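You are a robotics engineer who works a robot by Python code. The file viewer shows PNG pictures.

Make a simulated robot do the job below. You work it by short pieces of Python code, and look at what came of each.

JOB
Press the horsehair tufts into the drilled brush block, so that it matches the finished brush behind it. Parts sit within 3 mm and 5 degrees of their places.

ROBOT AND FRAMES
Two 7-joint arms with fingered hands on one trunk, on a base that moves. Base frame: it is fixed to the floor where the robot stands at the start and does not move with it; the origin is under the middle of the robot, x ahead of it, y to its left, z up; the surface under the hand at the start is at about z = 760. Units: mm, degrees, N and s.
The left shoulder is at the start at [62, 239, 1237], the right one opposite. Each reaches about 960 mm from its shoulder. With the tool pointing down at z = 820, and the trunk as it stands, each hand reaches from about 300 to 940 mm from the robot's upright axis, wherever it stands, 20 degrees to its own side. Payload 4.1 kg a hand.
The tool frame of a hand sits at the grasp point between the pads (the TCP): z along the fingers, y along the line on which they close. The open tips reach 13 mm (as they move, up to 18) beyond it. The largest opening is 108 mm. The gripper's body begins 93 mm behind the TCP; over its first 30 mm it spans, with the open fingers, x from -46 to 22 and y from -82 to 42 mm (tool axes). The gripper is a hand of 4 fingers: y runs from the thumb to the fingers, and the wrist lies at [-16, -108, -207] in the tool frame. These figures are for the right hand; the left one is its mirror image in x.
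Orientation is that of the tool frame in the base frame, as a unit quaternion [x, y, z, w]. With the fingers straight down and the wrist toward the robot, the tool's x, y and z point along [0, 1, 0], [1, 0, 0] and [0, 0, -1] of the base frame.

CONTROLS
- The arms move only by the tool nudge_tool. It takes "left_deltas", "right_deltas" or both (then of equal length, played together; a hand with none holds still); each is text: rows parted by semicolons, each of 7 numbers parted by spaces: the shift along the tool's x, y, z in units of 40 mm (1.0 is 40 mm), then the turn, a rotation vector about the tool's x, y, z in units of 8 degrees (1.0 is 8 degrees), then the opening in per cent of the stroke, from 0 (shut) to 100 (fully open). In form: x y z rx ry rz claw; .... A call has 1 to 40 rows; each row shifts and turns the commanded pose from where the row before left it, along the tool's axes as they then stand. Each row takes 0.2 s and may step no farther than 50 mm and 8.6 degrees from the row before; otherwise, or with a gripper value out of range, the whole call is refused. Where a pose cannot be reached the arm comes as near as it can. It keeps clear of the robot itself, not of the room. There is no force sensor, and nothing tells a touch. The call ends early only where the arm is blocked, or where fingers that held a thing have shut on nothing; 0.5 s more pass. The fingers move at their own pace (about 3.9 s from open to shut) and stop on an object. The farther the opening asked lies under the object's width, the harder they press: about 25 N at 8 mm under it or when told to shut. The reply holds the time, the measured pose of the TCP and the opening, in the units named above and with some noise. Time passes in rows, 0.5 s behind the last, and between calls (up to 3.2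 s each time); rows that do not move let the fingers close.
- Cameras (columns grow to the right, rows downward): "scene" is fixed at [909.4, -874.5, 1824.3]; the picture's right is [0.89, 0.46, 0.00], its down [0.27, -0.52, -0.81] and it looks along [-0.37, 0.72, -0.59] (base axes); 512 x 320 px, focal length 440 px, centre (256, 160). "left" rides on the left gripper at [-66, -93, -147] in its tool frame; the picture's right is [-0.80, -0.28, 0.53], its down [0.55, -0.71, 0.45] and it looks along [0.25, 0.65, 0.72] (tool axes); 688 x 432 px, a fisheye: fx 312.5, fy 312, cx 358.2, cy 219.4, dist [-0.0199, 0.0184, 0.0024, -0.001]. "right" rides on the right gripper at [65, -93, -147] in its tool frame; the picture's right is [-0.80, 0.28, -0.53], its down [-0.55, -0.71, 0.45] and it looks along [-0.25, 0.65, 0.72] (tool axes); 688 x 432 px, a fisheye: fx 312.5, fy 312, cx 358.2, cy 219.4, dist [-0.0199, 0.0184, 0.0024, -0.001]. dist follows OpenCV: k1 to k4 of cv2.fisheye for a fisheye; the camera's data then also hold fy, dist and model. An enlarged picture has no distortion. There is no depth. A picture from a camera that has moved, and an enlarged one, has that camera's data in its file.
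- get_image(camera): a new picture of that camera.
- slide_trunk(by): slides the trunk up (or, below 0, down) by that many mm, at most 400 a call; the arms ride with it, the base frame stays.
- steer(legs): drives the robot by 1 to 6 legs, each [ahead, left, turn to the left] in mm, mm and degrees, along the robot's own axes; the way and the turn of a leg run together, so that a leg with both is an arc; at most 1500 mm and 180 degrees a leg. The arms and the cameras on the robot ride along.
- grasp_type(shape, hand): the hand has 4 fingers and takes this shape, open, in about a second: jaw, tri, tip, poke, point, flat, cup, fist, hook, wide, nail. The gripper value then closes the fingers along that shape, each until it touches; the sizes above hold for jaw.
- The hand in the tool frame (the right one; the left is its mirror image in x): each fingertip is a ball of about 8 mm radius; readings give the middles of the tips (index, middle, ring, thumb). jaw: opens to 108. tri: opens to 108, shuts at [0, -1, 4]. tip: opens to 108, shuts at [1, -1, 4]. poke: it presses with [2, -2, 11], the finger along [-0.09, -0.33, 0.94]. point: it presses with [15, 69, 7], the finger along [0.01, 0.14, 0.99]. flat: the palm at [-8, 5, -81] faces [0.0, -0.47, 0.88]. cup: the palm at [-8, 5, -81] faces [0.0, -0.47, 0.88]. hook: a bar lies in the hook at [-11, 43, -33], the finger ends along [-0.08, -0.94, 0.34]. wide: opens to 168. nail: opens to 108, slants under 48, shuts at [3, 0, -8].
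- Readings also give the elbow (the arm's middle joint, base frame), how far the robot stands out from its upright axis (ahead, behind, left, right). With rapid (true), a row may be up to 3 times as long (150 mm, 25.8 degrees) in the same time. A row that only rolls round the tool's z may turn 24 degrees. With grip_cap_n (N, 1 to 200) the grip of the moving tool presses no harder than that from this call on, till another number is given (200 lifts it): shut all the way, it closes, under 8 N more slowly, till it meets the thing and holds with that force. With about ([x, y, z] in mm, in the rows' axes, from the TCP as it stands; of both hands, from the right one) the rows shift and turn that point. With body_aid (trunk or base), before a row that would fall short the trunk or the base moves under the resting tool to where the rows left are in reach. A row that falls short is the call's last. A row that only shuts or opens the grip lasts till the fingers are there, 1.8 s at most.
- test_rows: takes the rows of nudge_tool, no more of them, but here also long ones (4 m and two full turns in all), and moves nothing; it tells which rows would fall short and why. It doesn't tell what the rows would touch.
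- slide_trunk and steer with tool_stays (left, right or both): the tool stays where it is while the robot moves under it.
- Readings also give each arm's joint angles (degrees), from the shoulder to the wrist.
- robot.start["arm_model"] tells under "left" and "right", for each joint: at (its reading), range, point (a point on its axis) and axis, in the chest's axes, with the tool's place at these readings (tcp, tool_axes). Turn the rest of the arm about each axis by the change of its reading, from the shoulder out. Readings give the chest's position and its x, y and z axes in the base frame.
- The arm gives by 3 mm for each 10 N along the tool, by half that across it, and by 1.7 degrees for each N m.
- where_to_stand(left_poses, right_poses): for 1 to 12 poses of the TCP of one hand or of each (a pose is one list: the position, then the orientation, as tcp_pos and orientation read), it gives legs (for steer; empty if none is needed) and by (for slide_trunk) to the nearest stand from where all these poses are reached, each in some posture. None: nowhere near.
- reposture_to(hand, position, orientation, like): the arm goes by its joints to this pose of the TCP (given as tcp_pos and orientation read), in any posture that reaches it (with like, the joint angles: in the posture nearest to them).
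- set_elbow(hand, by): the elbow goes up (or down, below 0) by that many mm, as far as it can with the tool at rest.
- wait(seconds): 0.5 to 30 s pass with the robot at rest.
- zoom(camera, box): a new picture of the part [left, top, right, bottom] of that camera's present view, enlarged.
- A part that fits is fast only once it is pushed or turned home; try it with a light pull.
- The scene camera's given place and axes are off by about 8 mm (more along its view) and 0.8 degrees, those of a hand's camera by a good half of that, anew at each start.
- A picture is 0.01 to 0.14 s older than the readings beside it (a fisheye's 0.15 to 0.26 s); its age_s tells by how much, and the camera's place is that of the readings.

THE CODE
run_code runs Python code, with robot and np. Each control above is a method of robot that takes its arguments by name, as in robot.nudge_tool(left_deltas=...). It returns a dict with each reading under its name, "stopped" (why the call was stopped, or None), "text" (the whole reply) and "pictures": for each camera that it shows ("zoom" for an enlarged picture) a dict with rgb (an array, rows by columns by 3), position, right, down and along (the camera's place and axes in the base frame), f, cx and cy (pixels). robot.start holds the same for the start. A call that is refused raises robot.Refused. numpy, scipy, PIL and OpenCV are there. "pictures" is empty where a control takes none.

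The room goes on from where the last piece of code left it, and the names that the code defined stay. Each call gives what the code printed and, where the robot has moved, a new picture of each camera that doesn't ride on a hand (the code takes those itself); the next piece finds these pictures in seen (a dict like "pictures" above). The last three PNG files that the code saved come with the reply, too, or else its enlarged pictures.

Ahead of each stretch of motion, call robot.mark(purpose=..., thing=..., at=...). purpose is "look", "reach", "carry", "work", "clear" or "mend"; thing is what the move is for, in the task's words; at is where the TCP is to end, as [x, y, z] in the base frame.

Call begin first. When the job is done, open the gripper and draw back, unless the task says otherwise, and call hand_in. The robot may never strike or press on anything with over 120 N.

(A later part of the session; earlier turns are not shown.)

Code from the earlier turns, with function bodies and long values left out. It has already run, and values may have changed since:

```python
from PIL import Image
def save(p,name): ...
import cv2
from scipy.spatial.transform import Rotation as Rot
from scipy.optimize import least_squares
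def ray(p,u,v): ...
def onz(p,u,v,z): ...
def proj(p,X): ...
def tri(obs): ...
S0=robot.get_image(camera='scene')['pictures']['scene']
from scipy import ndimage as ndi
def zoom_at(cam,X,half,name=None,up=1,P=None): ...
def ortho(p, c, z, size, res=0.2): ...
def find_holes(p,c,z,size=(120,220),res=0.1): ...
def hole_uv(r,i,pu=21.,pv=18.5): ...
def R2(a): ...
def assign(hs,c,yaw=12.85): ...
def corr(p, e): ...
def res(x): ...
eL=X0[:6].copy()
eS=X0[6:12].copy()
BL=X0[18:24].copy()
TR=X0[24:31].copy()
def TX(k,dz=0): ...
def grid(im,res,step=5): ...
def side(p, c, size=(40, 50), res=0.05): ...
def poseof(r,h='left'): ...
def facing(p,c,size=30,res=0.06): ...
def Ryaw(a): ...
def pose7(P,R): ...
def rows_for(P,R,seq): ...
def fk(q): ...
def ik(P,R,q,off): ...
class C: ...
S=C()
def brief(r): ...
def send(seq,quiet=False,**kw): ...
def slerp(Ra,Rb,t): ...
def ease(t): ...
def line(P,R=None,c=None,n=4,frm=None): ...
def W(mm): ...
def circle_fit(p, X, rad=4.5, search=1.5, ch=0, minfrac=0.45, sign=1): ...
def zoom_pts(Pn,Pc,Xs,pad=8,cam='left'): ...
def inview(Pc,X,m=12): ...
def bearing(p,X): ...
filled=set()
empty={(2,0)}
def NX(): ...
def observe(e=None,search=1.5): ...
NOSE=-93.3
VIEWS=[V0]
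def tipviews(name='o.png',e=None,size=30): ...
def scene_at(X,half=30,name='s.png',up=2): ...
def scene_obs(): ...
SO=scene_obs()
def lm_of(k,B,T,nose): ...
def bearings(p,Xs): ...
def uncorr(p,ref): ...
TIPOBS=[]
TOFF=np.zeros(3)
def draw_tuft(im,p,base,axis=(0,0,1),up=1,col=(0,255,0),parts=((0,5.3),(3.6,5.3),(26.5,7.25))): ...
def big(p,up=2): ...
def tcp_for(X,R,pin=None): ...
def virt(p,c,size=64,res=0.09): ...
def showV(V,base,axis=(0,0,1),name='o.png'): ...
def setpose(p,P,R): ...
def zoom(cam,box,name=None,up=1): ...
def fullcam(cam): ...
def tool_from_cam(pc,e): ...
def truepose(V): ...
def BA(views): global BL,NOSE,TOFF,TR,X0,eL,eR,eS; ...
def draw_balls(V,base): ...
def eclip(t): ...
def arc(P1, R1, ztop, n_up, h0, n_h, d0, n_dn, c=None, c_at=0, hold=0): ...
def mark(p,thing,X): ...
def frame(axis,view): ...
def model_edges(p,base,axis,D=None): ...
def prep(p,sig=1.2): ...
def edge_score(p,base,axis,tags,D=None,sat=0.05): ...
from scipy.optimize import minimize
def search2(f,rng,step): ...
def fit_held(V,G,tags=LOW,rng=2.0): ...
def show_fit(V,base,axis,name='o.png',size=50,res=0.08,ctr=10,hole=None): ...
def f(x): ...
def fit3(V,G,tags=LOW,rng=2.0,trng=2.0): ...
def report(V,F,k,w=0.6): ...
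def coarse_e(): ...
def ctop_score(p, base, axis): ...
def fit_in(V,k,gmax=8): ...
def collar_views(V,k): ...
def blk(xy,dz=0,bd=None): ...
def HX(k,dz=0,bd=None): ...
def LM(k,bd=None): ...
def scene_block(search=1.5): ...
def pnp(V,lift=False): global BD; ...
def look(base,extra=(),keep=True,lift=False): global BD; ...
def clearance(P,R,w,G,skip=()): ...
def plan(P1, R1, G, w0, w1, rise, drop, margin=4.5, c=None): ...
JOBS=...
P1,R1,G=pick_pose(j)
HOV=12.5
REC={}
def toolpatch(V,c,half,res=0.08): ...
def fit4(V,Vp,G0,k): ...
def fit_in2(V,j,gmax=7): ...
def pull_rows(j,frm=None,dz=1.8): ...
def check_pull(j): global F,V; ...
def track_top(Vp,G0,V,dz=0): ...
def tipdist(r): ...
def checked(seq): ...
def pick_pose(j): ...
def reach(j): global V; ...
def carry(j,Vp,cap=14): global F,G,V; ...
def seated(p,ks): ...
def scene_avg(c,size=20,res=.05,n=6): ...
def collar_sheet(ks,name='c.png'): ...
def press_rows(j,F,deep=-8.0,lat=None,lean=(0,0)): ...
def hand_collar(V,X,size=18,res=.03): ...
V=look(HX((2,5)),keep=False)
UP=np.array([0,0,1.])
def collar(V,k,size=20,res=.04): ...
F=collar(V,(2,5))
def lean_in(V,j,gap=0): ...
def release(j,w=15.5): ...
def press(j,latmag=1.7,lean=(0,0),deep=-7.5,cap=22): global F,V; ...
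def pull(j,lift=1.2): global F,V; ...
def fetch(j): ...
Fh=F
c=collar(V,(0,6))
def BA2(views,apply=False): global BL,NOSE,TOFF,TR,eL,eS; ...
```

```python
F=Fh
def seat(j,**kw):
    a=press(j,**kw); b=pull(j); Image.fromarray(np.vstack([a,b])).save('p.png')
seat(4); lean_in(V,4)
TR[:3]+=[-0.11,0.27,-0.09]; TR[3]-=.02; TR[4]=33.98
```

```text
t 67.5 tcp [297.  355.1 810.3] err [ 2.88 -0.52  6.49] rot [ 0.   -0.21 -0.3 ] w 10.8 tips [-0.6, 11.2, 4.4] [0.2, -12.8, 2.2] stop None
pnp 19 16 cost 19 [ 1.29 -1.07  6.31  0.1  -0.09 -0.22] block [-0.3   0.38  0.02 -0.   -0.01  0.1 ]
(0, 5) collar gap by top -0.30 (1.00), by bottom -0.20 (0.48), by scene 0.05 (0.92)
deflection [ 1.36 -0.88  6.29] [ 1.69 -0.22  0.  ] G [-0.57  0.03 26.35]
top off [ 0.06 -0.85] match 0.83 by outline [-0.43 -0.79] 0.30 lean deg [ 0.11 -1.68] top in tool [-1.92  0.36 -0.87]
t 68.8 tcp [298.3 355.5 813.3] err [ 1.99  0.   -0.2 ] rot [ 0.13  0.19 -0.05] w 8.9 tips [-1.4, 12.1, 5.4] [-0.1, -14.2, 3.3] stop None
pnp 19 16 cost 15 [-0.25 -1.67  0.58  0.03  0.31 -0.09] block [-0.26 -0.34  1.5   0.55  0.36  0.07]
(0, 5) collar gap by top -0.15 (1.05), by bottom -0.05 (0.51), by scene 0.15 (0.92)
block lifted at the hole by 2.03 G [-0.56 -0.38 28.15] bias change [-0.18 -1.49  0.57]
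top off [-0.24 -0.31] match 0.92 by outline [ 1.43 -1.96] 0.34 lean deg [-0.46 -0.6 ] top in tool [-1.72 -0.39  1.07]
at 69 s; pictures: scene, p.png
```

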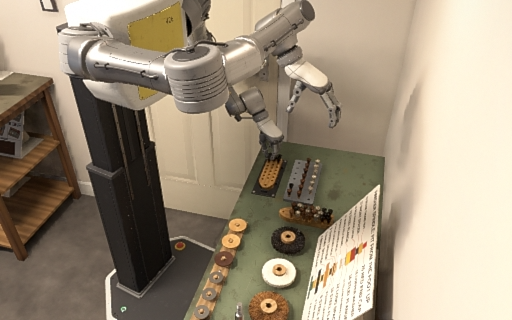

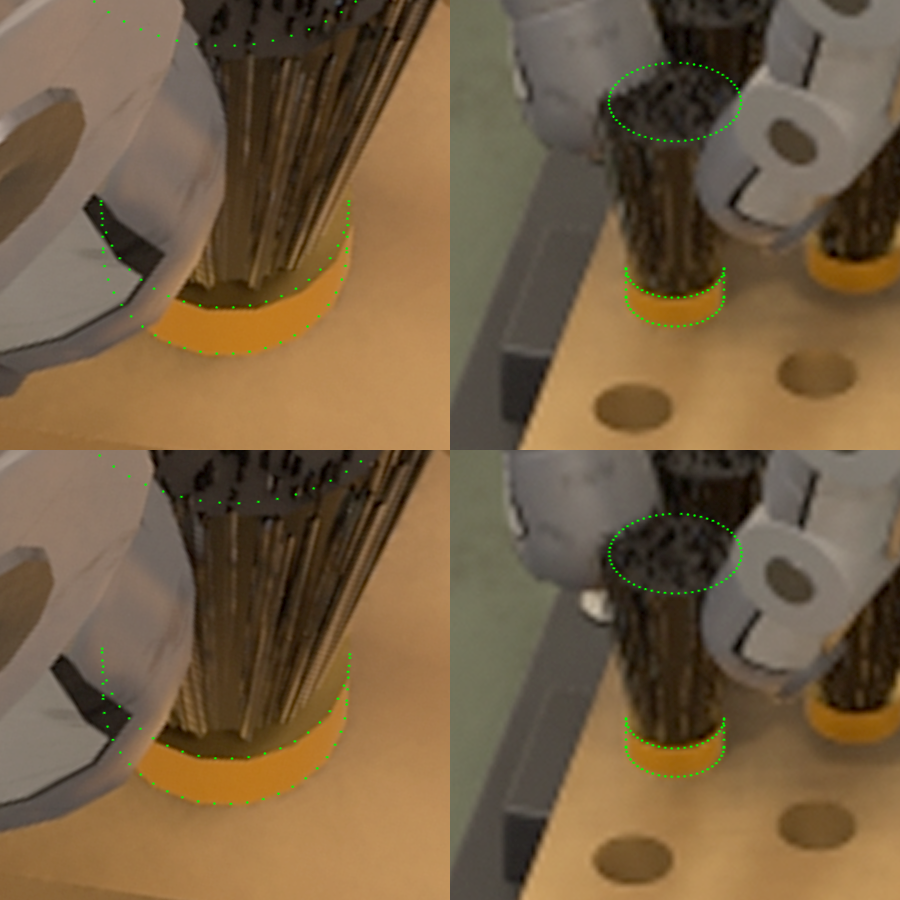

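```python
JOBS=[(k,5 if h else a,t,c,h) for k,a,t,c,h in JOBS]
def pick_pose(j):
    k,a,t,col,hard=JOBS[j]; R=Ryaw(BL[3]+a); G=np.array([2.4 if hard else 0.2,-0.4,30.3 if hard else 29.0])
    b=np.mean([REC[i]['pickbias'] for i in sorted(REC) if 'pickbias' in REC[i]][-3:],0)
    return TX(t)-R@G-b,R,G
def reach(j):
    global V
    P1,R1,G=pick_pose(j); t=JOBS[j][2]; w=19.5 if JOBS[j][4] else 21
    seq=checked(plan(P1,R1,None,15,w,14,14,c=W(w)))
    mark('reach',JOBS[j][3]+' horsehair tuft',P1)
    r=send(seq); print(r['left_joint angles'],r['left_elbow'],r['chest position'])
    V=look(TX(t)); P,R=truepose(V); g=(TX(t)-P)@R; print('tuft in tool',g,'wanted',G); draw_balls(V,TX(t))
    return g-G
release(4); e=reach(5); print('seated',seated(scene_at(HX((1,5),10),22,'s.png'),[(0,5),(1,5),(2,5)]))
```

```text
top off [-0.24 -0.31] match 0.92 by outline [ 1.43 -1.96] 0.34 lean deg [-0.46 -0.6 ] top in tool [-1.72 -0.39  1.07]
t 70.5 tcp [297.6 355.6 811.5] err [ 1.06 -0.2   0.43] rot [ 0.13  0.19 -0.05] w 15.1 tips [-1.1, 16.1, 5.5] [-0.1, -15.9, 3.3] stop None
arc [836.1   3.    2.    8.    8.    4. ] end clearances 1.2 3.0
t 73.3 tcp [467.4 437.2 801.2] err [ 0.65 -0.5   0.4 ] rot [ 0.09 -0.07 -0.46] w 18.4 tips [-0.7, 18.1, 4.4] [1.7, -17.8, 3.1] stop None
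[-10.8, 35.2, -19.1, 99.7, 1.4, -49.7, 49.4] [24.4, 448.5, 1076.4] [4.3, 2.2, 1394.9]
pnp 6 16 cost 10 [-0.64 -0.64  2.13  0.1   0.1  -0.35] block [-0.17  0.31  0.   -0.   -0.   -0.14]
tuft in tool [ 2.47 -0.41 30.85] wanted [ 2.4 -0.4 30.3]
seated {(0, 5): (0.25, 0.87), (1, 5): (0.15, 0.69), (2, 5): (0.6, 0.84)}
at 73 s; pictures: scene, o.png, s.png
```

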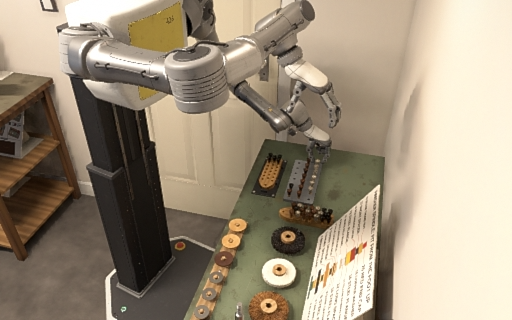

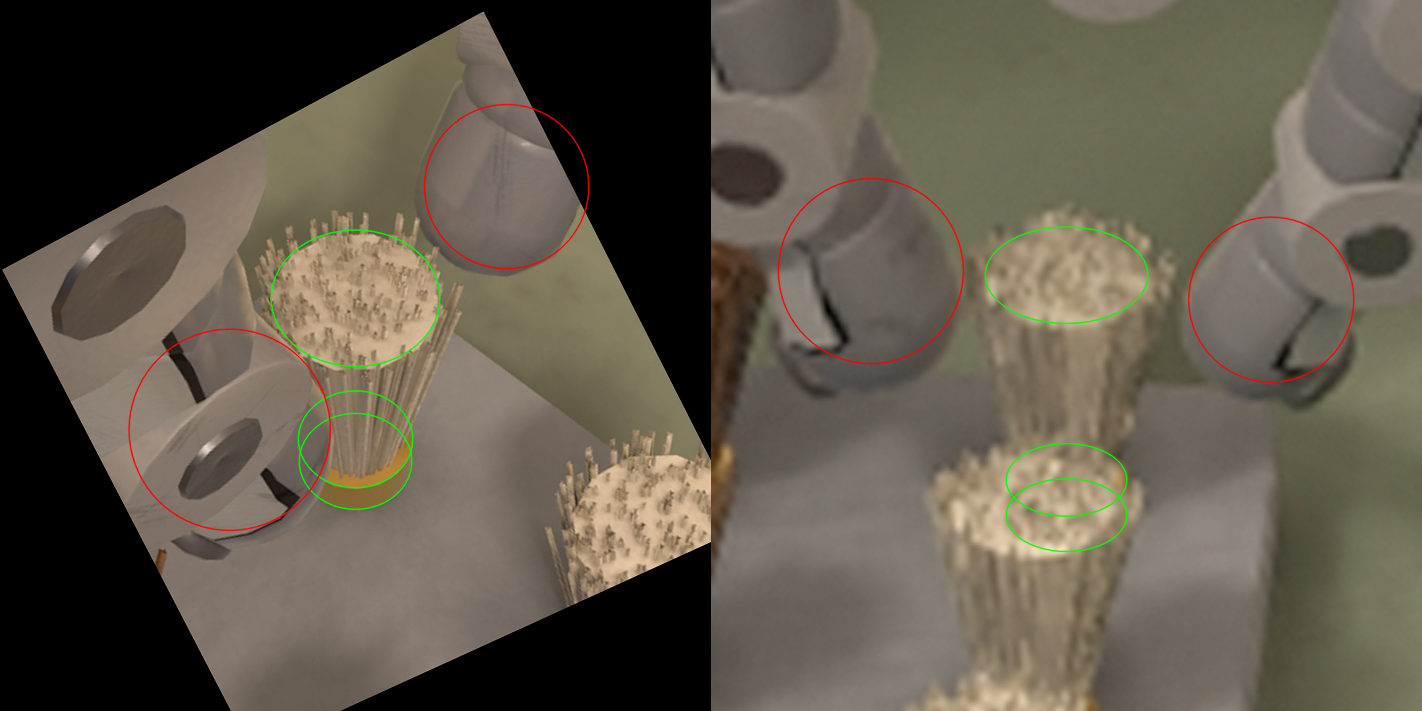

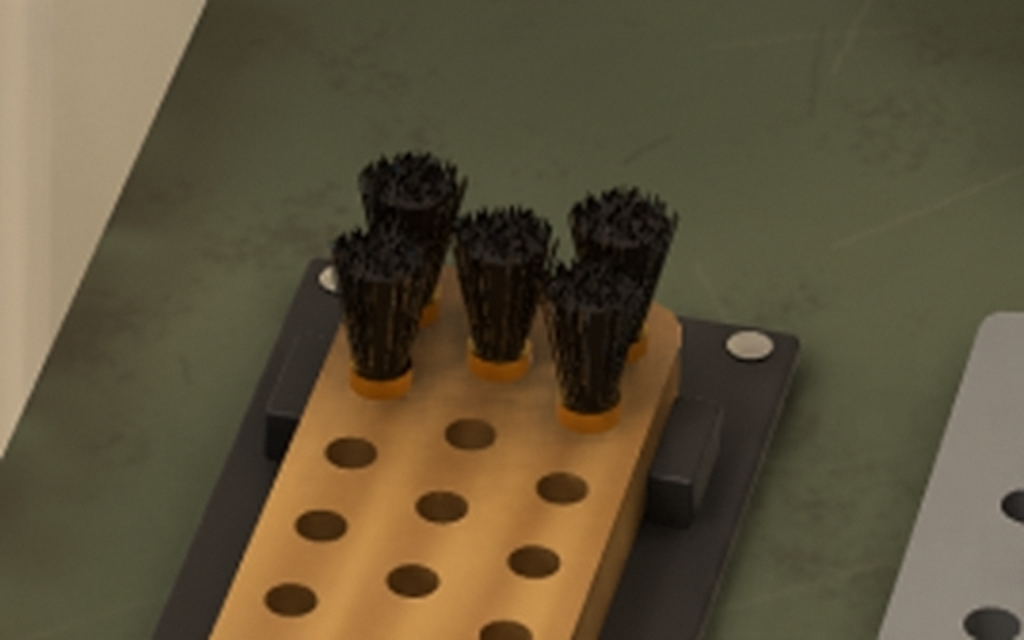

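```python
Vold=VIEWS.pop()
r=robot.wait(seconds=0.5); S.r=r; brief(r)
t=JOBS[5][2]; V=look(TX(t)); P,R=truepose(V); print((TX(t)-P)@R,V['tP']-Vold['tP']); draw_balls(V,TX(t))
```

```text
t 73.8 tcp [467.2 437.2 801.4] err [ 0.45 -0.5   0.6 ] rot [ 0.09 -0.07 -0.46] w 18.4 tips [-0.7, 18.1, 4.4] [1.7, -17.8, 3.1] stop None
pnp 6 16 cost 7 [-0.38 -0.87  0.64  0.11  0.1  -0.34] block [-0.18  0.33 -0.   -0.   -0.   -0.14]
[ 2.77 -0.6  29.36] [ 0.27 -0.23 -1.49]
at 74 s; pictures: scene, o.png
```

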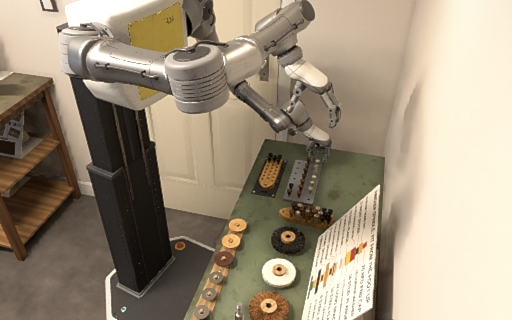

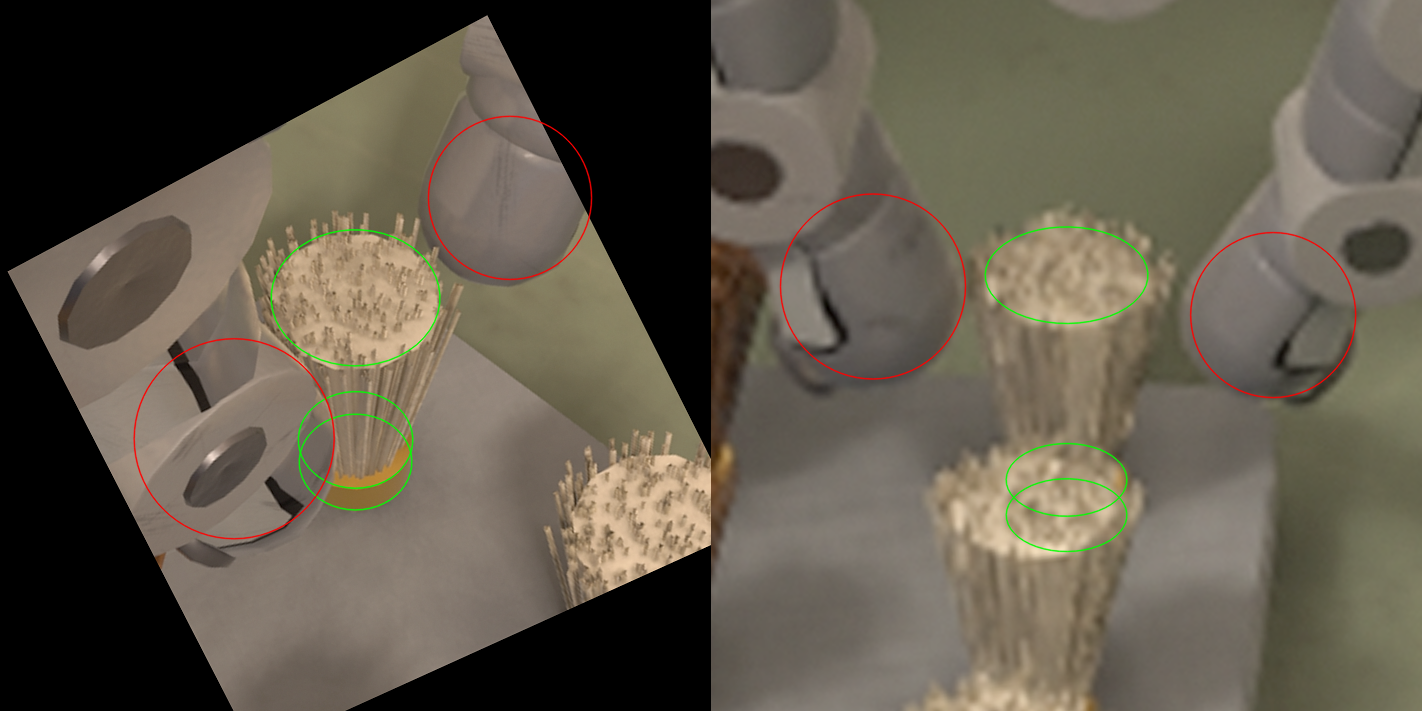

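```python
_arc=arc
def soft(seq):
    a,b=seq[-2],seq[-1]; d=np.linalg.norm(a[0]-b[0]); f=min(.2,.45/max(d,1e-3))
    return seq[:-1]+[(b[0]+(a[0]-b[0])*f,slerp(b[1],a[1],f),b[2]),b]
def arc(*a,hold=0,**kw):
    s=_arc(*a,**kw); return soft(s) if hold else s
for i in REC: REC[i]['pickbias']=REC[i]['pickbias']*[1,1,0]+[0,0,.5]
def carry(j,Vp,cap=14):
    global V,F,G
    k,a,t,col,hard=JOBS[j]; P,R=truepose(Vp); G=(TX(t)-P)@R; REC[j]={'pickbias':P-Vp['cP'],'G0':G.copy(),'Vp':Vp}
    G=np.array([G[0]-0.45,-0.5,G[2]-0.3]); empty.add(t)
    b=REC[j]['pickbias']+np.array([0.1,0,-.3])
    P1=HX(k,HOV)-S.R@G-b
    seq=checked([(p_,r_,0) for p_,r_,_ in plan(P1,S.R,G,10.5,10.5,14,6)])
    r=send([(S.P,S.R,0)],grip_cap_n=cap)
    assert 22<tipdist(r)<28.5,'odd width'
    mark('carry',col+' horsehair tuft',P1)
    r=send(seq); print(r['left_joint angles'],r['left_elbow'],r['chest position'])
    V=look(HX(k,HOV),extra=[HX(k,-10)]); F=fit4(V,Vp,REC[j]['G0'],k); G=F['G']; REC[j].update(hovbias=V['tP']-V['cP'],G1=G.copy(),tilt=np.degrees(F['axis'][:2]))
    return show_fit(V,F['b'],F['axis'],name='h.png')
carry(5,V);
```

```text
arc [862.2   5.    2.    8.    8.    4. ] end clearances 4.8 1.3
t 75.1 tcp [467.1 437.3 801.5] err [ 0.35 -0.4   0.7 ] rot [ 0.09 -0.07 -0.46] w 9.1 tips [-0.6, 11.9, 3.9] [-0.1, -12.0, 2.9] stop None
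t 78.0 tcp [317.9 347.6 825.9] err [0.44 1.25 0.66] rot [ 0.09 -0.07 -0.46] w 9.2 tips [-2.3, 12.6, 4.4] [-0.1, -12.0, 2.9] stop None
[-31.8, 28.4, -22.9, 119.4, -17.2, -53.2, 53.8] [-117.7, 396.8, 1096.7] [3.0, 1.8, 1394.7]
pnp 21 16 cost 11 [-0.26 -0.19  1.53  0.17  0.07 -0.36] block [-0.17  0.32  0.   -0.   -0.   -0.16]
match 0.73 scores 0.74 1.04 t -0.3 top [3.25 1.   2.36] G [ 2.41 -0.55 29.07] tilt [2.43 2.23] plug off, gap [-0.4   0.59 13.7 ]
at 78 s; pictures: scene, h.png
```

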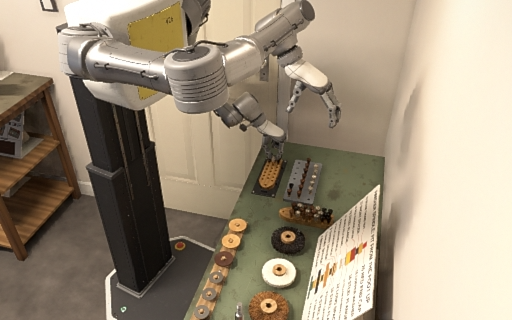

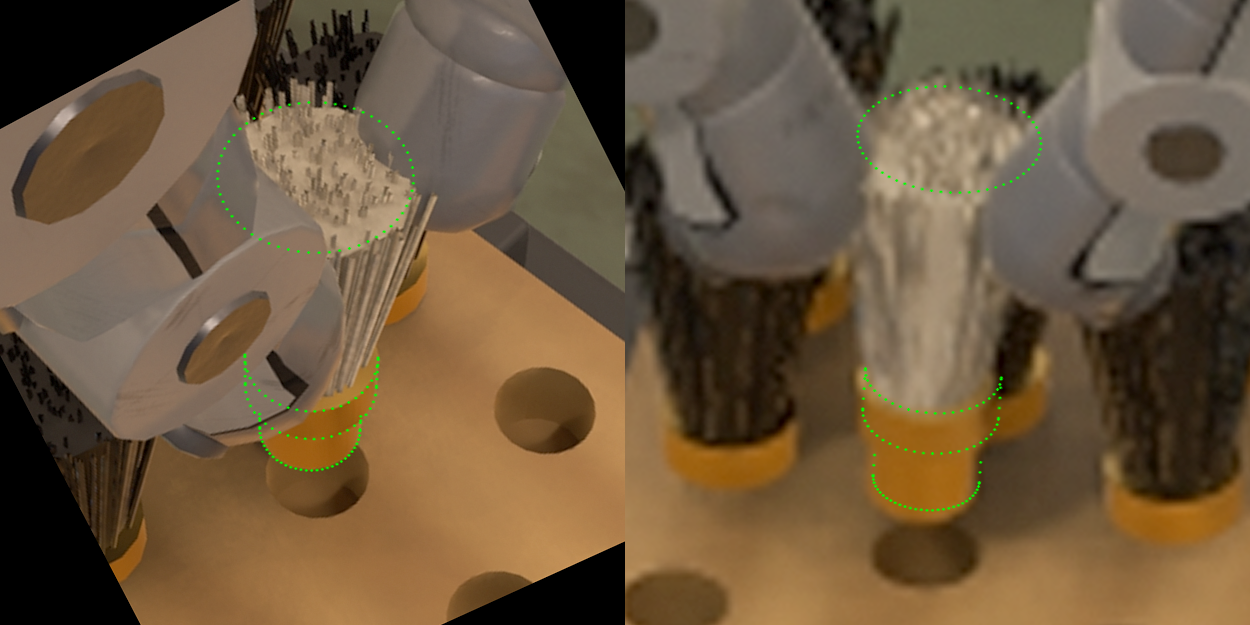

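```python
def fit4(V,Vp,G0,k,gz=None,col='black'):
    gz=G0[2] if gz is None else gz; wc=.6 if col=='black' else 0
    P,R=truepose(V); tt,q=track_top(Vp,G0,V,gz-G0[2]); top=P+R@tt; p=V['z']; G0=np.r_[G0[:2],gz]
    dt=top-p['position']; dt/=np.linalg.norm(dt); db=P+R@G0-p['position']; db/=np.linalg.norm(db)
    def pose(x):
        tp=top+dt*x[2]; b=P+R@np.r_[G0[:2]+x[:2],G0[2]]+db*x[2]*dt[2]/db[2]; ax=(tp-b)/np.linalg.norm(tp-b); return tp-ax*27,ax
    def sc(p,b,a): return edge_score(p,b,a,('plug','plugside'))+(wc*ctop_score(p,b,a) if wc else 0)+.6*edge_score(p,b,a,('ctop','cside'))
    def ss(b,a): return edge_score(V['s'],b,a,('plug','plugside'))+.4*edge_score(V['s'],b,a,('cside','plugside'))
    d,s1=search2(lambda d:sc(p,*pose(np.r_[d,0])),3.2,.16)
    def f(x):
        b,a=pose(x); return -(sc(p,b,a)+.8*ss(b-UP*x[3],a))+0.02*((x[2]+.3)/.5)**2+.005*((x[3]-.7)/.7)**2
    x0=min((np.r_[d,t,l] for t in np.arange(-1.5,1.1,.25) for l in np.arange(-.25,2.1,.25)),key=f)
    s=minimize(f,x0,method='Nelder-Mead',options=dict(initial_simplex=np.vstack([x0,x0+np.eye(4)*.12]))); b,a=pose(s.x)
    F=dict(b=b,axis=a,G=(b-P)@R,off=b-a*7-HX(k)+[0,0,7],q=q,s1=float(edge_score(p,b,a,('plug',))),ss=float(ss(b-UP*s.x[3],a)),t=s.x[2],lag=s.x[3])
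    print('match %.2f scores %.2f %.2f t %.1f lag %.1f'%(q,F['s1'],F['ss'],F['t'],F['lag']),'top',tt,'G',F['G'],'tilt',np.degrees(a[:2]),'plug off, gap',F['off'])
    return F
def show_hover(V,F,name='h.png'):
    V2=dict(V); V2['s']=dict(V['s'],position=V['s']['position']+UP*F['lag']); return show_fit(V2,F['b'],F['axis'],name=name,res=.09)
F=fit4(V,REC[5]['Vp'],REC[5]['G0'],(1,4),col='white'); show_hover(V,F);
```

```text
match 0.73 scores 0.61 0.99 t -0.6 lag 1.2 top [3.25 1.   2.36] G [ 2.34 -0.65 28.85] tilt [2.38 2.14] plug off, gap [-0.47  0.5  13.92]
at 78 s; pictures: h.png
```

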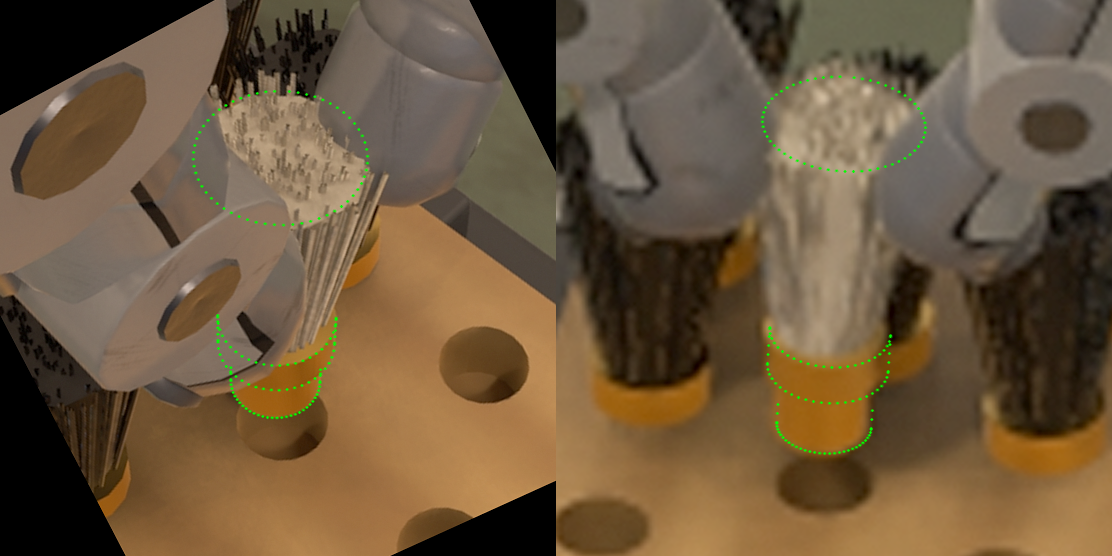

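```python
def press_rows(j,F,deep,lat,lean=(0,0)):
    k=JOBS[j][0]; P,R=truepose(V)
    tip=F['b']-F['axis']*7; tip_t=(tip-P)@R; bias=tip-(S.P+S.R@tip_t)-UP*F['lag']
    REC[j].update(hovbias=V['tP']-V['cP']-UP*F['lag'],G1=F['G'].copy())
    want=np.r_[np.radians(lean),1.]; want/=np.linalg.norm(want)
    R1=Rot.from_rotvec(np.cross(F['axis'],want)).as_matrix()@S.R
    lat=np.r_[lat[:2],0]
    at=lambda g,f: HX(k,g-7)-R1@tip_t-bias-lat*f
    REC[j].update(seat=at(0,0),R1=R1,lat=lat)
    return [((S.P+at(10,0))/2,slerp(S.R,R1,.5),0),(at(10,0),R1,0),(at(7.5,0),R1,0),(at(4.3,0),R1,0),(at(.8,.6),R1,0),(at(-2.8,.7),R1,0),(at(-5.8,.85),R1,0),(at(deep+.8,.95),R1,0),(at(deep,1),R1,0)]
def press(j,latmag=1.6,lean=(0,0),deep=-8.3,cap=22):
    global V,F
    k=JOBS[j][0]
    assert F['s1']>.42 and F['q']>.45 and np.linalg.norm(F['off'][:2])<3.5 and np.degrees(np.linalg.norm(F['axis'][:2]))<7,'check the fit'
    d=np.array([1,-.25,0])+.6*S.R[:,1]; d[2]=0
    seq=press_rows(j,F,deep,latmag*d/np.linalg.norm(d),lean); mark('work',JOBS[j][3]+' horsehair tuft',REC[j]['seat'])
    if JOBS[j][4]: send(seq[:4]); seq=seq[4:]
    r=send(seq,grip_cap_n=cap); filled.add(k)
    V=look(HX(k),keep=False); F=collar(V,k,JOBS[j][3]); REC[j]['Vpress']=V; print('deflection',V['tP']-V['cP']-REC[j]['hovbias'],REC[j]['lat'],'G',F['G']); lean_in(V,j,max(0,F['gap']))
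    Image.fromarray(F['im']).save('p.png')
    return F['im']
def collar(V,k,col='black',size=20):
    X=HX(k); up=HX(k,1)-X; wc=1. if col=='black' else 0.
    Pc=corr(V['cam'],V['e']); u,v=proj(Pc,X)
    p=corr(zoom('left',[int(max(0,u-45)),int(max(0,v-45)),int(min(688,u+45)),int(min(432,v+45))]),V['e']); V['c']=p
    gs=np.arange(-1,6,.05)
    st_=np.array([wc*ctop_score(p,X+up*g,up)+edge_score(p,X+up*g,up,('ctop',),sat=.025) for g in gs]); sb=np.array([edge_score(p,X+up*g,up,('cbot',),sat=.025) for g in gs])
    g0=gs[ndi.gaussian_filter1d(st_+sb,4).argmax()]; m=np.abs(gs-g0)<.7
    g=gs[(st_*m).argmax()]; g2=gs[(sb*m).argmax()]
    s3,g3=max((edge_score(V['s'],X+up*h,up,('ctop','cside','cbot'),sat=.025),h) for h in gs)
    print(k,'collar gap by top %.2f (%.2f), by bottom %.2f (%.2f), by scene %.2f (%.2f)'%(g,(st_*m).max(),g2,(sb*m).max(),g3,s3))
    ims=[]
    for pp,sz,ct in((p,size,2),(V['s'],50,10)):
        q=virt(pp,X+[0,0,ct],sz,sz/400); im=(255*(q['rgb']/255.)**.7).astype(np.uint8)
        for tag,Xs,_ in model_edges(q,X,up):
            if tag in('ctop','cbot','cside','top'):
                for uv in proj(q,Xs)-.5: cv2.circle(im,tuple(np.round(uv*16).astype(int).tolist()),10,(0,255,0),-1,cv2.LINE_AA,4)
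        ims.append(im)
    P,R=truepose(V)
    return dict(gap=(g+g2)/2,gt=g,gb=g2,gs=g3,G=(X+up*(g+g2)/2-P)@R,im=np.hstack(ims))
def pull(j,lift=1.2):
    global V,F
    k=JOBS[j][0]; assert F['gap']<.3,'not seated'
    P1=REC[j]['seat']+[.5,.3,0]; P1[2]+=lift+0.2+(F['G'][2]+1.7-REC[j]['G1'][2])
    s=line(P1,n=3); r=send(s+[s[-1]],grip_cap_n=5)
    V=look(HX(k),keep=False,lift=True); F=collar(V,k,JOBS[j][3]); l=HX(k)[2]-BL[2]; REC[j].update(gap=F['gap'],lift=l,Vpull=V)
    print('block lifted at the hole by %.2f'%l,'G',F['G'],'bias change',V['tP']-V['cP']-REC[j]['hovbias'])
    return F['im']
a=press(5); show_fit(V,HX((1,4)),UP,size=64,res=.1);
```

```text
t 79.2 tcp [315.3 344.  818.2] err [-1.14 -0.51  1.48] rot [ 0.2   0.14 -0.36] w 9.4 tips [-2.3, 12.6, 4.4] [0.7, -12.3, 2.7] stop None
t 80.5 tcp [316.4 344.9 809.8] err [1.56 0.33 5.68] rot [ 0.25 -0.17 -0.62] w 8.9 tips [-1.1, 12.1, 4.9] [-1.4, -11.7, 1.0] stop None
pnp 20 15 cost 18 [ 0.7  -1.46  6.84  0.19 -0.07 -0.38] block [-0.56  0.42 -0.    0.    0.   -0.04]
(1, 4) collar gap by top -0.60 (0.32), by bottom -0.05 (0.45), by scene 0.10 (0.76)
deflection [ 0.96 -1.27  6.46] [ 1.6  -0.06  0.  ] G [ 3.58 -0.07 27.39]
top off [-0.01 -0.86] match 0.70 by outline [-0.12 -1.2 ] 0.24 lean deg [-0.02 -1.69] top in tool [3.46 1.12 0.08]
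at 81 s; pictures: scene, p.png, o.png
```

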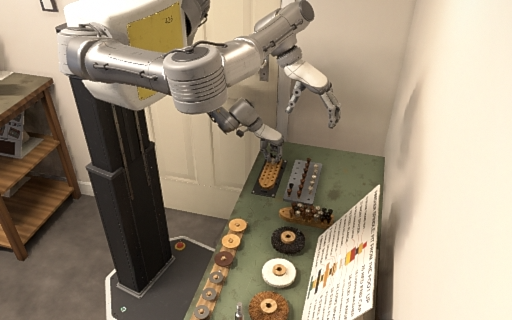

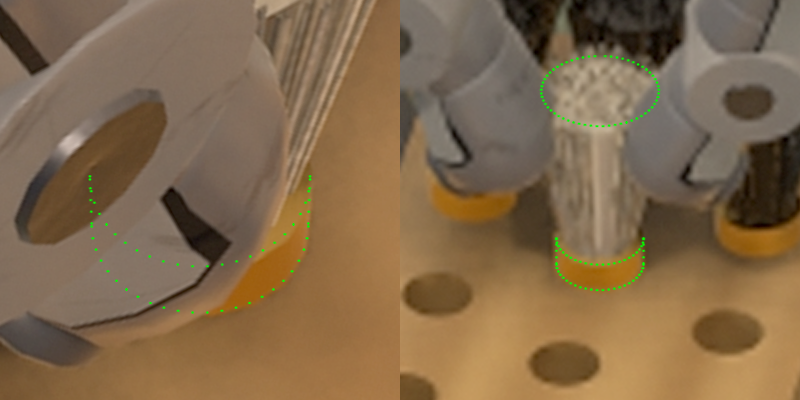

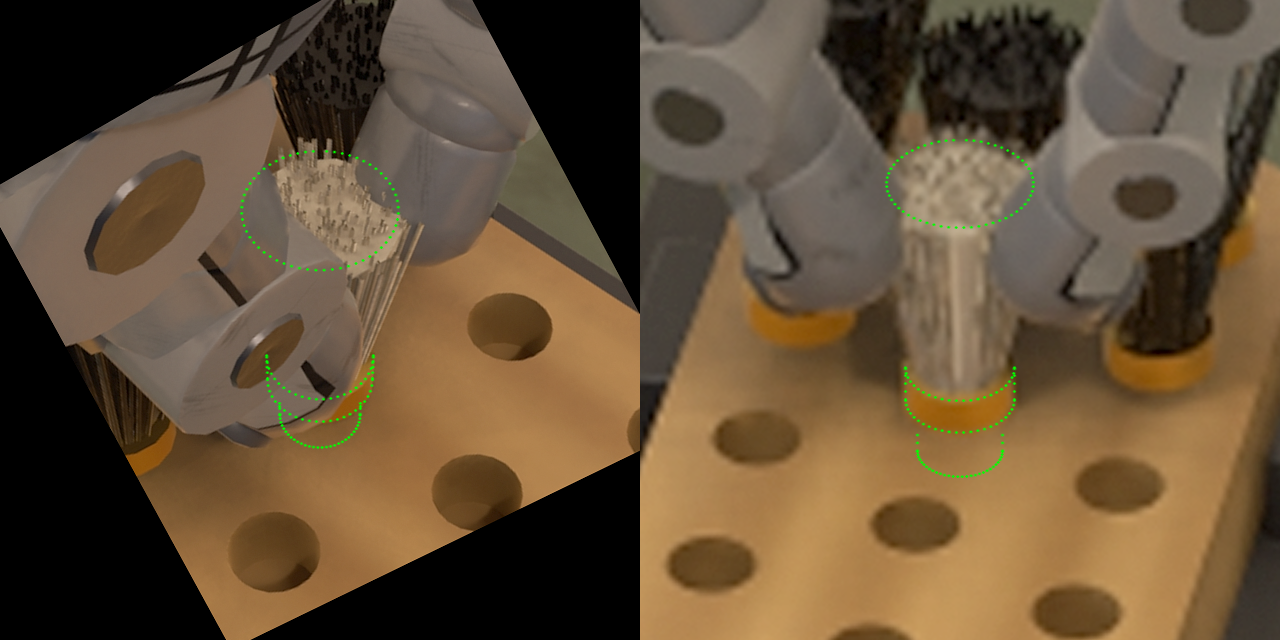

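```python
def pull(j,lift=1.2):
    global V,F
    k=JOBS[j][0]; assert F['gap']<.3,'not seated'
    d,q=lean_in(V,j,max(0,F['gap'])); d=np.clip(d,-1.2,1.2)*(q>.5)
    P1=REC[j]['seat']+[.4,0,0]-d*[.4,.9,0]; P1[2]+=lift+0.2+(F['G'][2]+1.7-REC[j]['G1'][2])
    s=line(P1,n=3); r=send(s+[s[-1]],grip_cap_n=5)
    V=look(HX(k),keep=False,lift=True); F=collar(V,k,JOBS[j][3]); l=HX(k)[2]-BL[2]; REC[j].update(gap=F['gap'],lift=l,Vpull=V)
    print('block lifted at the hole by %.2f'%l,'G',F['G'],'bias change',V['tP']-V['cP']-REC[j]['hovbias'])
    return F['im']
def carry(j,Vp,cap=14):
    global V,F,G
    k,a,t,col,hard=JOBS[j]; P,R=truepose(Vp); REC[j]={'G0':(TX(t)-P)@R,'Vp':Vp}
    r=send([(S.P,S.R,0)],grip_cap_n=cap)
    assert 22<tipdist(r)<28.5,'odd width'
    Vc=look(TX(t)); P,R=truepose(Vc); G=(TX(t)-P)@R; REC[j].update(pickbias=P-Vc['cP'],Gc=G.copy()); print('gripped at',G)
    S.R=R   # my copy of the commanded orientation drifts; take the measured one
    G=np.array([G[0]-0.45,-0.5,G[2]-0.3]); empty.add(t)
    P1=HX(k,HOV)-S.R@G-(REC[j]['pickbias']+np.array([0.1,0,-.3]))
    seq=checked(plan(P1,S.R,G,10.5,10.5,14,6))
    mark('carry',col+' horsehair tuft',P1)
    r=send(seq); print(r['left_joint angles'],r['left_elbow'],r['chest position'])
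    V=look(HX(k,HOV),extra=[HX(k,-10)]); F=fit4(V,Vp,REC[j]['G0'],k,REC[j]['Gc'][2],col)
    return show_hover(V,F)
def fetch(j):
    e=reach(j)
    ks=[JOBS[i][0] for i in range(max(0,j-3),j)]; scene_at(HX((1,ks[-1][1]),10),26,'s.png',1.6)
    assert abs(e[0])<1.1 and abs(e[1])<1.5 and -.5<e[2]<2.6,'off centre'
    import os; os.remove('o.png')
    carry(j,V)
b=pull(5); Image.fromarray(b).save('p.png')
assert REC[5]['lift']>.4 and REC[5]['gap']<.4
release(5); fetch(6)
```

```text
top off [-0.01 -0.86] match 0.70 by outline [-0.12 -1.2 ] 0.24 lean deg [-0.02 -1.69] top in tool [3.46 1.12 0.08]
t 81.8 tcp [318.3 344.2 813.5] err [ 1.46 -1.08 -0.57] rot [ 0.04  0.12 -0.46] w 7.3 tips [-1.9, 11.5, 5.6] [0.0, -12.8, 3.5] stop None
pnp 16 2 cost 21 [-0.42 -1.06  0.22  0.11  0.22 -0.41] block [-0.03  0.98  2.91 -0.96 -1.24  0.17]
(1, 4) collar gap by top 0.80 (0.34), by bottom 0.45 (0.41), by scene 0.60 (0.74)
block lifted at the hole by 2.24 G [ 3.17 -0.56 27.5 ] bias change [-0.16 -0.87 -0.15]
Traceback (most recent call last):
  File "code54", line 32, in <module>
    assert REC[5]['lift']>.4 and REC[5]['gap']<.4
           ^^^^^^^^^^^^^^^^^^^^^^^^^^^^^^^^^^^^^^
AssertionError
at 82 s; pictures: scene, p.png
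```

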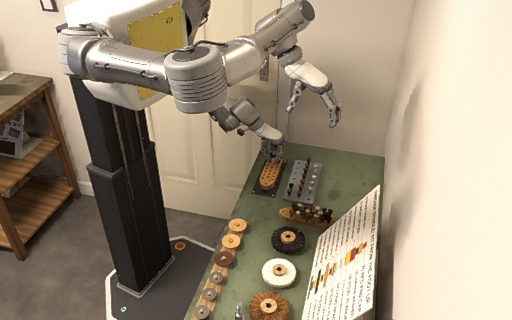

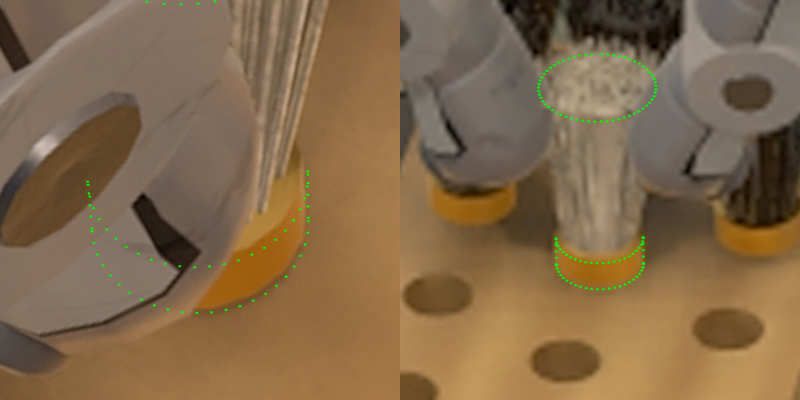

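```python
def release(j,w=15.5):
    d,q=lean_in(REC[j]['Vpull'],j,max(0,REC[j]['gap']))
    if q<.5: d=np.zeros(3)
    k=JOBS[j][0]; d=d+(HX(k,27)-HX(k))*[1,1,0]
    dz=max(0.3,REC[j].get('lift',0))+max(0,REC[j]['gap'])+1.6
    Pd=S.P-[0,0,dz]-np.clip(d,-1.5,1.5)
    mark('clear',JOBS[j][3]+' horsehair tuft',Pd)
    r=send([(Pd+(S.P-Pd)*.3,S.R,0),(Pd,S.R,0),(Pd+[0,0,.5],S.R,W(w)),(Pd+[0,0,1.2],S.R,W(w))])
    assert tipdist(r)>28,'not open yet'
release(5); fetch(6)
c=[collar(V,k_,c_) for k_,c_ in(((1,4),'white'),)]; Image.fromarray(np.hstack([x['im'] for x in c])).save('c.png')
```

```text
top off [-0.81  0.83] match 0.60 by outline [-1.93  0.98] 0.23 lean deg [-1.59  1.63] top in tool [ 5.5  -0.2   0.54]
t 83.6 tcp [318.3 344.9 811.7] err [0.06 0.9  0.9 ] rot [ 0.04  0.12 -0.46] w 16.8 tips [-1.6, 14.6, 3.5] [0.1, -17.1, 3.2] stop None
arc [835.8   3.    2.    7.    7.    4. ] end clearances 0.7 3.5
t 86.1 tcp [474.9 406.9 802.2] err [ 1.05 -0.1   1.66] rot [ 0.05 -0.15  0.02] w 21.8 tips [0.4, 17.5, 4.3] [1.0, -18.9, 3.0] stop None
[-8.5, 20.8, -14.5, 98.3, -14.2, -63.8, 61.3] [42.5, 370.1, 1034.6] [4.4, 1.3, 1394.2]
pnp 6 15 cost 9 [ 0.54 -0.46  4.15  0.02  0.01  0.07] block [ 0.23  0.71 -0.    0.    0.    0.05]
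tuft in tool [ 0.82 -1.5  32.61] wanted [ 0.2 -0.4 29. ]
Traceback (most recent call last):
  File "code55", line 11, in <module>
    release(5); fetch(6)
                ~~~~~^^^
  File "code54", line 28, in fetch
    assert abs(e[0])<1.1 and abs(e[1])<1.5 and -.5<e[2]<2.6,'off centre'
           ^^^^^^^^^^^^^^^^^^^^^^^^^^^^^^^^^^^^^^^^^^^^^^^^
AssertionError: off centre
at 86 s; pictures: scene, o.png, s.png
```

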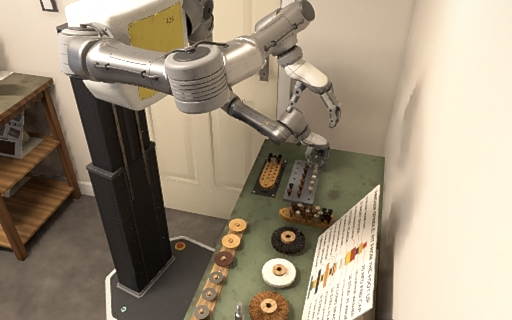

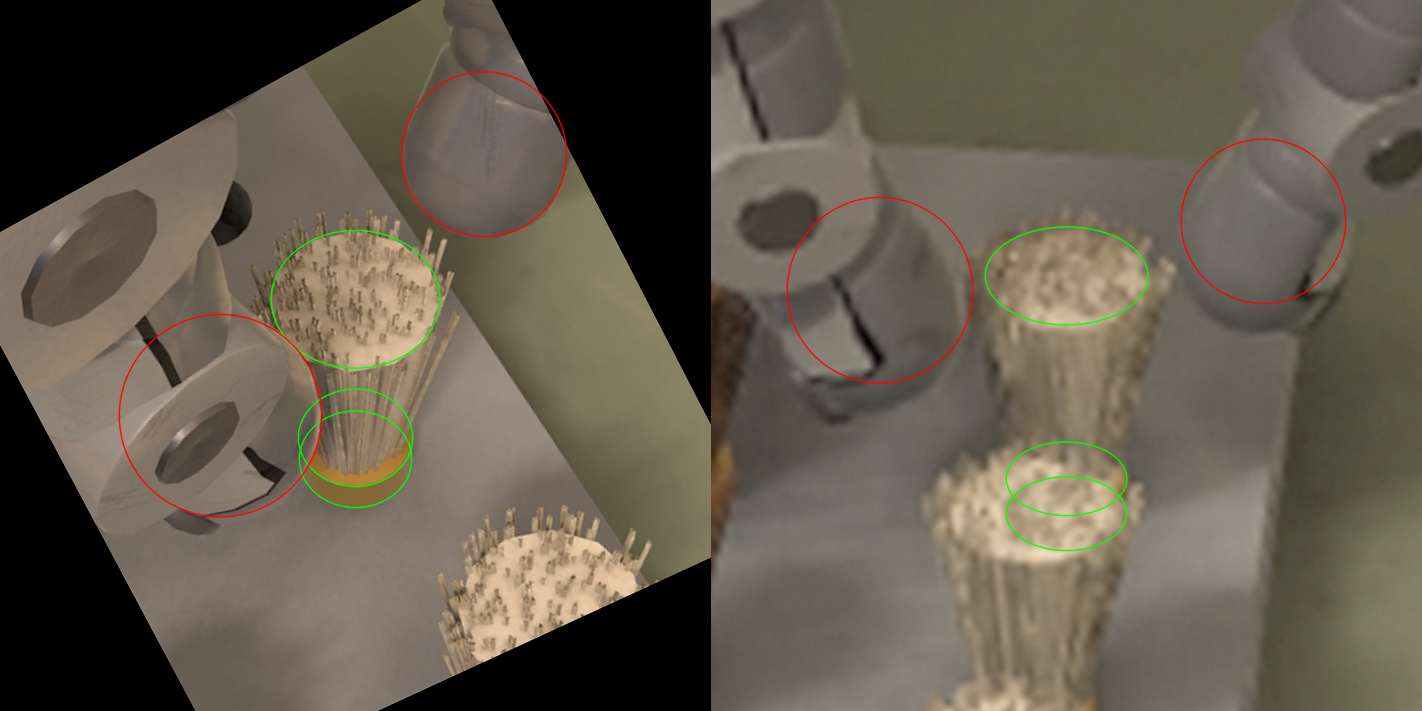

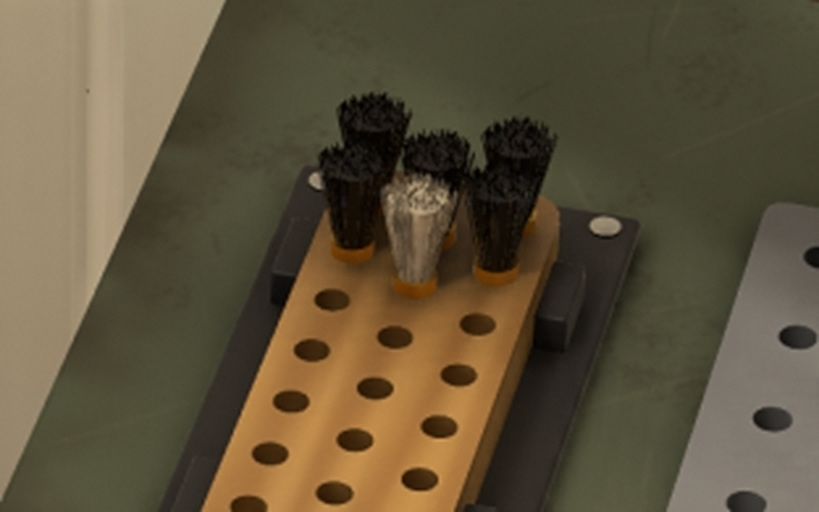

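```python
def carry(j,Vp,cap=14):
    global V,F,G
    k,a,t,col,hard=JOBS[j]; P,R=truepose(Vp); REC[j]={'G0':(TX(t)-P)@R,'Vp':Vp}
    r=send([(S.P,S.R,0)],grip_cap_n=cap)
    assert 22<tipdist(r)<28.5,'odd width'
    Vc=look(TX(t)); P,R=truepose(Vc); G=(TX(t)-P)@R; REC[j].update(pickbias=P-Vc['cP'],Gc=G.copy()); print('gripped at',G)
    assert G[2]<31.6,'high grip'
    S.R=R   # my copy of the commanded orientation drifts; take the measured one
    G=np.array([G[0]-0.45,-0.5,G[2]-0.3]); empty.add(t)
    P1=HX(k,HOV)-S.R@G-(REC[j]['pickbias']+np.array([0.1,0,-.3]))
    seq=plan(P1,S.R,G,10.5,10.5,14,6); seq=checked(seq+[seq[-1]]*2)
    mark('carry',col+' horsehair tuft',P1)
    r=send(seq); print(r['left_joint angles'],r['left_elbow'],r['chest position'])
    V=look(HX(k,HOV),extra=[HX(k,-10)]); F=fit4(V,Vp,REC[j]['G0'],k,REC[j]['Gc'][2],col)
    return show_hover(V,F)
def fetch(j):
    e=reach(j)
    ks=[JOBS[i][0] for i in range(max(0,j-3),j)]; scene_at(HX((1,ks[-1][1]),10),26,'s.png',1.6)
    assert abs(e[0])<1.1 and abs(e[1])<1.5 and -.5<e[2]<4.2,'off centre'
    import os; os.remove('o.png')
    carry(j,V)
carry(6,V)
c=[collar(V,k_,c_) for k_,c_ in(((1,4),'white'),)]; Image.fromarray(np.hstack([x['im'] for x in c])).save('c.png')
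```

```text
t 87.4 tcp [474.7 407.1 802.2] err [0.85 0.1  1.66] rot [ 0.05 -0.15  0.02] w 9.9 tips [-1.7, 11.0, 4.5] [-0.3, -14.3, 3.1] stop None
pnp 6 15 cost 3 [-0.25 -0.3   1.05  0.04  0.03  0.07] block [ 0.23  0.7   0.   -0.    0.    0.03]
gripped at [ 0.2  -0.97 29.5 ]
arc [846.   4.   2.   7.   7.   3.] end clearances 4.8 1.8
t 90.5 tcp [336.6 342.7 825.9] err [-0.51 -0.01  0.92] rot [ 0.02 -0.18 -0.05] w 8.6 tips [-3.5, 10.9, 4.4] [-0.3, -14.3, 3.1] stop None
[-27.7, 17.5, -20.9, 116.7, -26.4, -66.1, 65.0] [-90.9, 333.2, 1059.5] [2.2, 0.8, 1394.0]
pnp 22 15 cost 9 [-0.72 -0.43  1.38  0.05 -0.04 -0.01] block [ 0.24  0.71  0.    0.   -0.    0.01]
match 0.81 scores 0.71 0.91 t -0.7 lag 0.6 top [ 0.1 -0.7  2.5] G [-0.07 -2.24 28.92] tilt [2.12 1.41] plug off, gap [-2.31 -1.21 13.41]
(1, 4) collar gap by top 0.90 (0.61), by bottom 0.75 (0.76), by scene 0.65 (0.71)
at 91 s; pictures: scene, h.png, c.png
```

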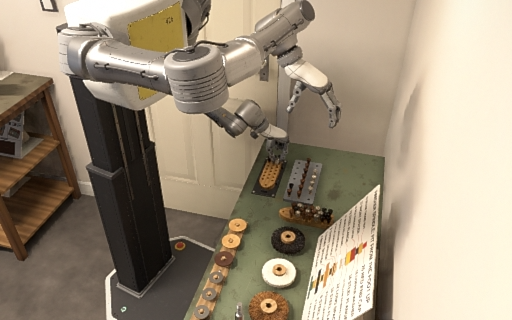

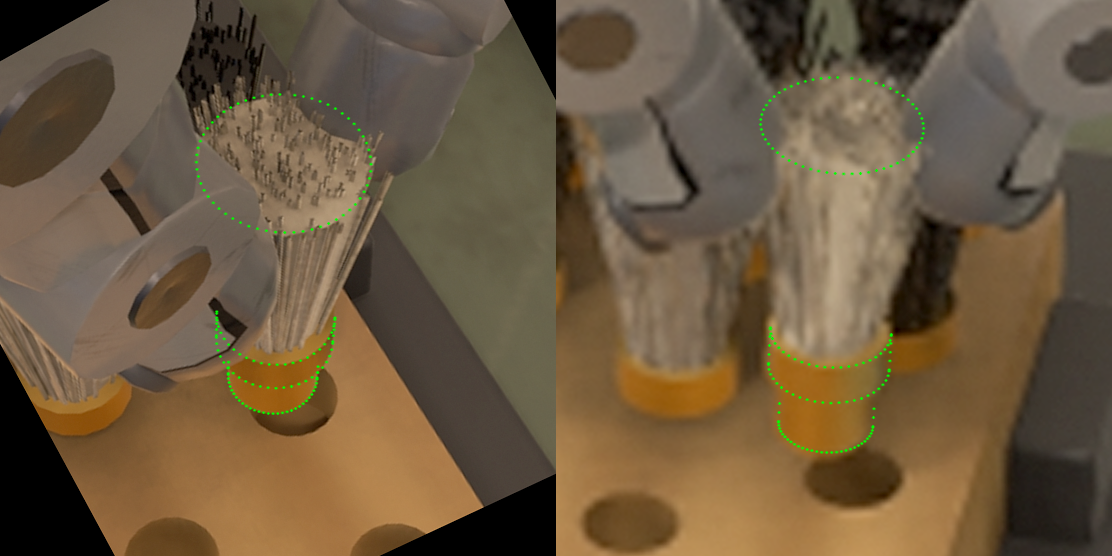

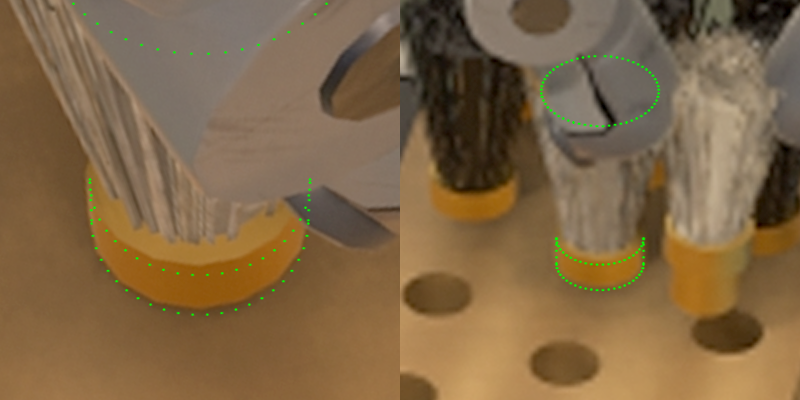

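```python
F['lag']=0.3
a=press(6); assert F['gap']<.3
Fp=F; Vpress=V
d,q=lean_in(V,6); 
P1=REC[6]['seat']+[.4,0,0]-np.clip(d,-1.2,1.2)*[.4,.9,0]; P1[2]+=-.6+(F['G'][2]+1.7-REC[6]['G1'][2])
s=line(P1,n=3); r=send(s+[s[-1]],grip_cap_n=5)
V=look(HX((2,4)),keep=False,lift=True); F=collar(V,(2,4),'white'); print(F['G'],V['tP']-V['cP']-REC[6]['hovbias'])
Image.fromarray(np.vstack([a,F['im']])).save('p.png')
```

```text
t 92.8 tcp [338.4 344.  811.6] err [1.9  1.1  7.95] rot [ 0.08 -0.55 -0.21] w 7.3 tips [-0.9, 11.7, 3.5] [-0.1, -13.9, 3.3] stop None
pnp 20 13 cost 19 [ 0.92 -0.68  7.92  0.03 -0.31 -0.18] block [ 0.27  0.64 -0.    0.    0.01  0.01]
(2, 4) collar gap by top -0.10 (0.46), by bottom 0.05 (0.58), by scene 0.00 (0.74)
deflection [ 1.64 -0.25  6.84] [1.59 0.13 0.  ] G [ 0.28 -2.1  27.5 ]
top off [ 0.18 -0.23] match 0.75 by outline [ 0.36 -0.4 ] 0.29 lean deg [ 0.35 -0.46] top in tool [-0.17 -0.77  0.5 ]
top off [ 0.18 -0.23] match 0.75 by outline [ 0.36 -0.4 ] 0.29 lean deg [ 0.35 -0.46] top in tool [-0.17 -0.77  0.5 ]
t 94.1 tcp [338.3 343.2 811.8] err [-0.12 -0.04  0.18] rot [-0.19 -0.04 -0.05] w 7.6 tips [-0.9, 10.9, 4.9] [-0.3, -15.3, 5.1] stop None
pnp 21 14 cost 6 [-0.62 -0.36  1.46 -0.15 -0.04 -0.09] block [ 0.26  0.69 -0.02 -0.01  0.01  0.01]
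(2, 4) collar gap by top 0.10 (0.68), by bottom 0.15 (0.62), by scene 0.25 (0.75)
[ 0.03 -2.68 28.86] [0.1  0.07 0.38]
at 94 s; pictures: scene, p.png
```

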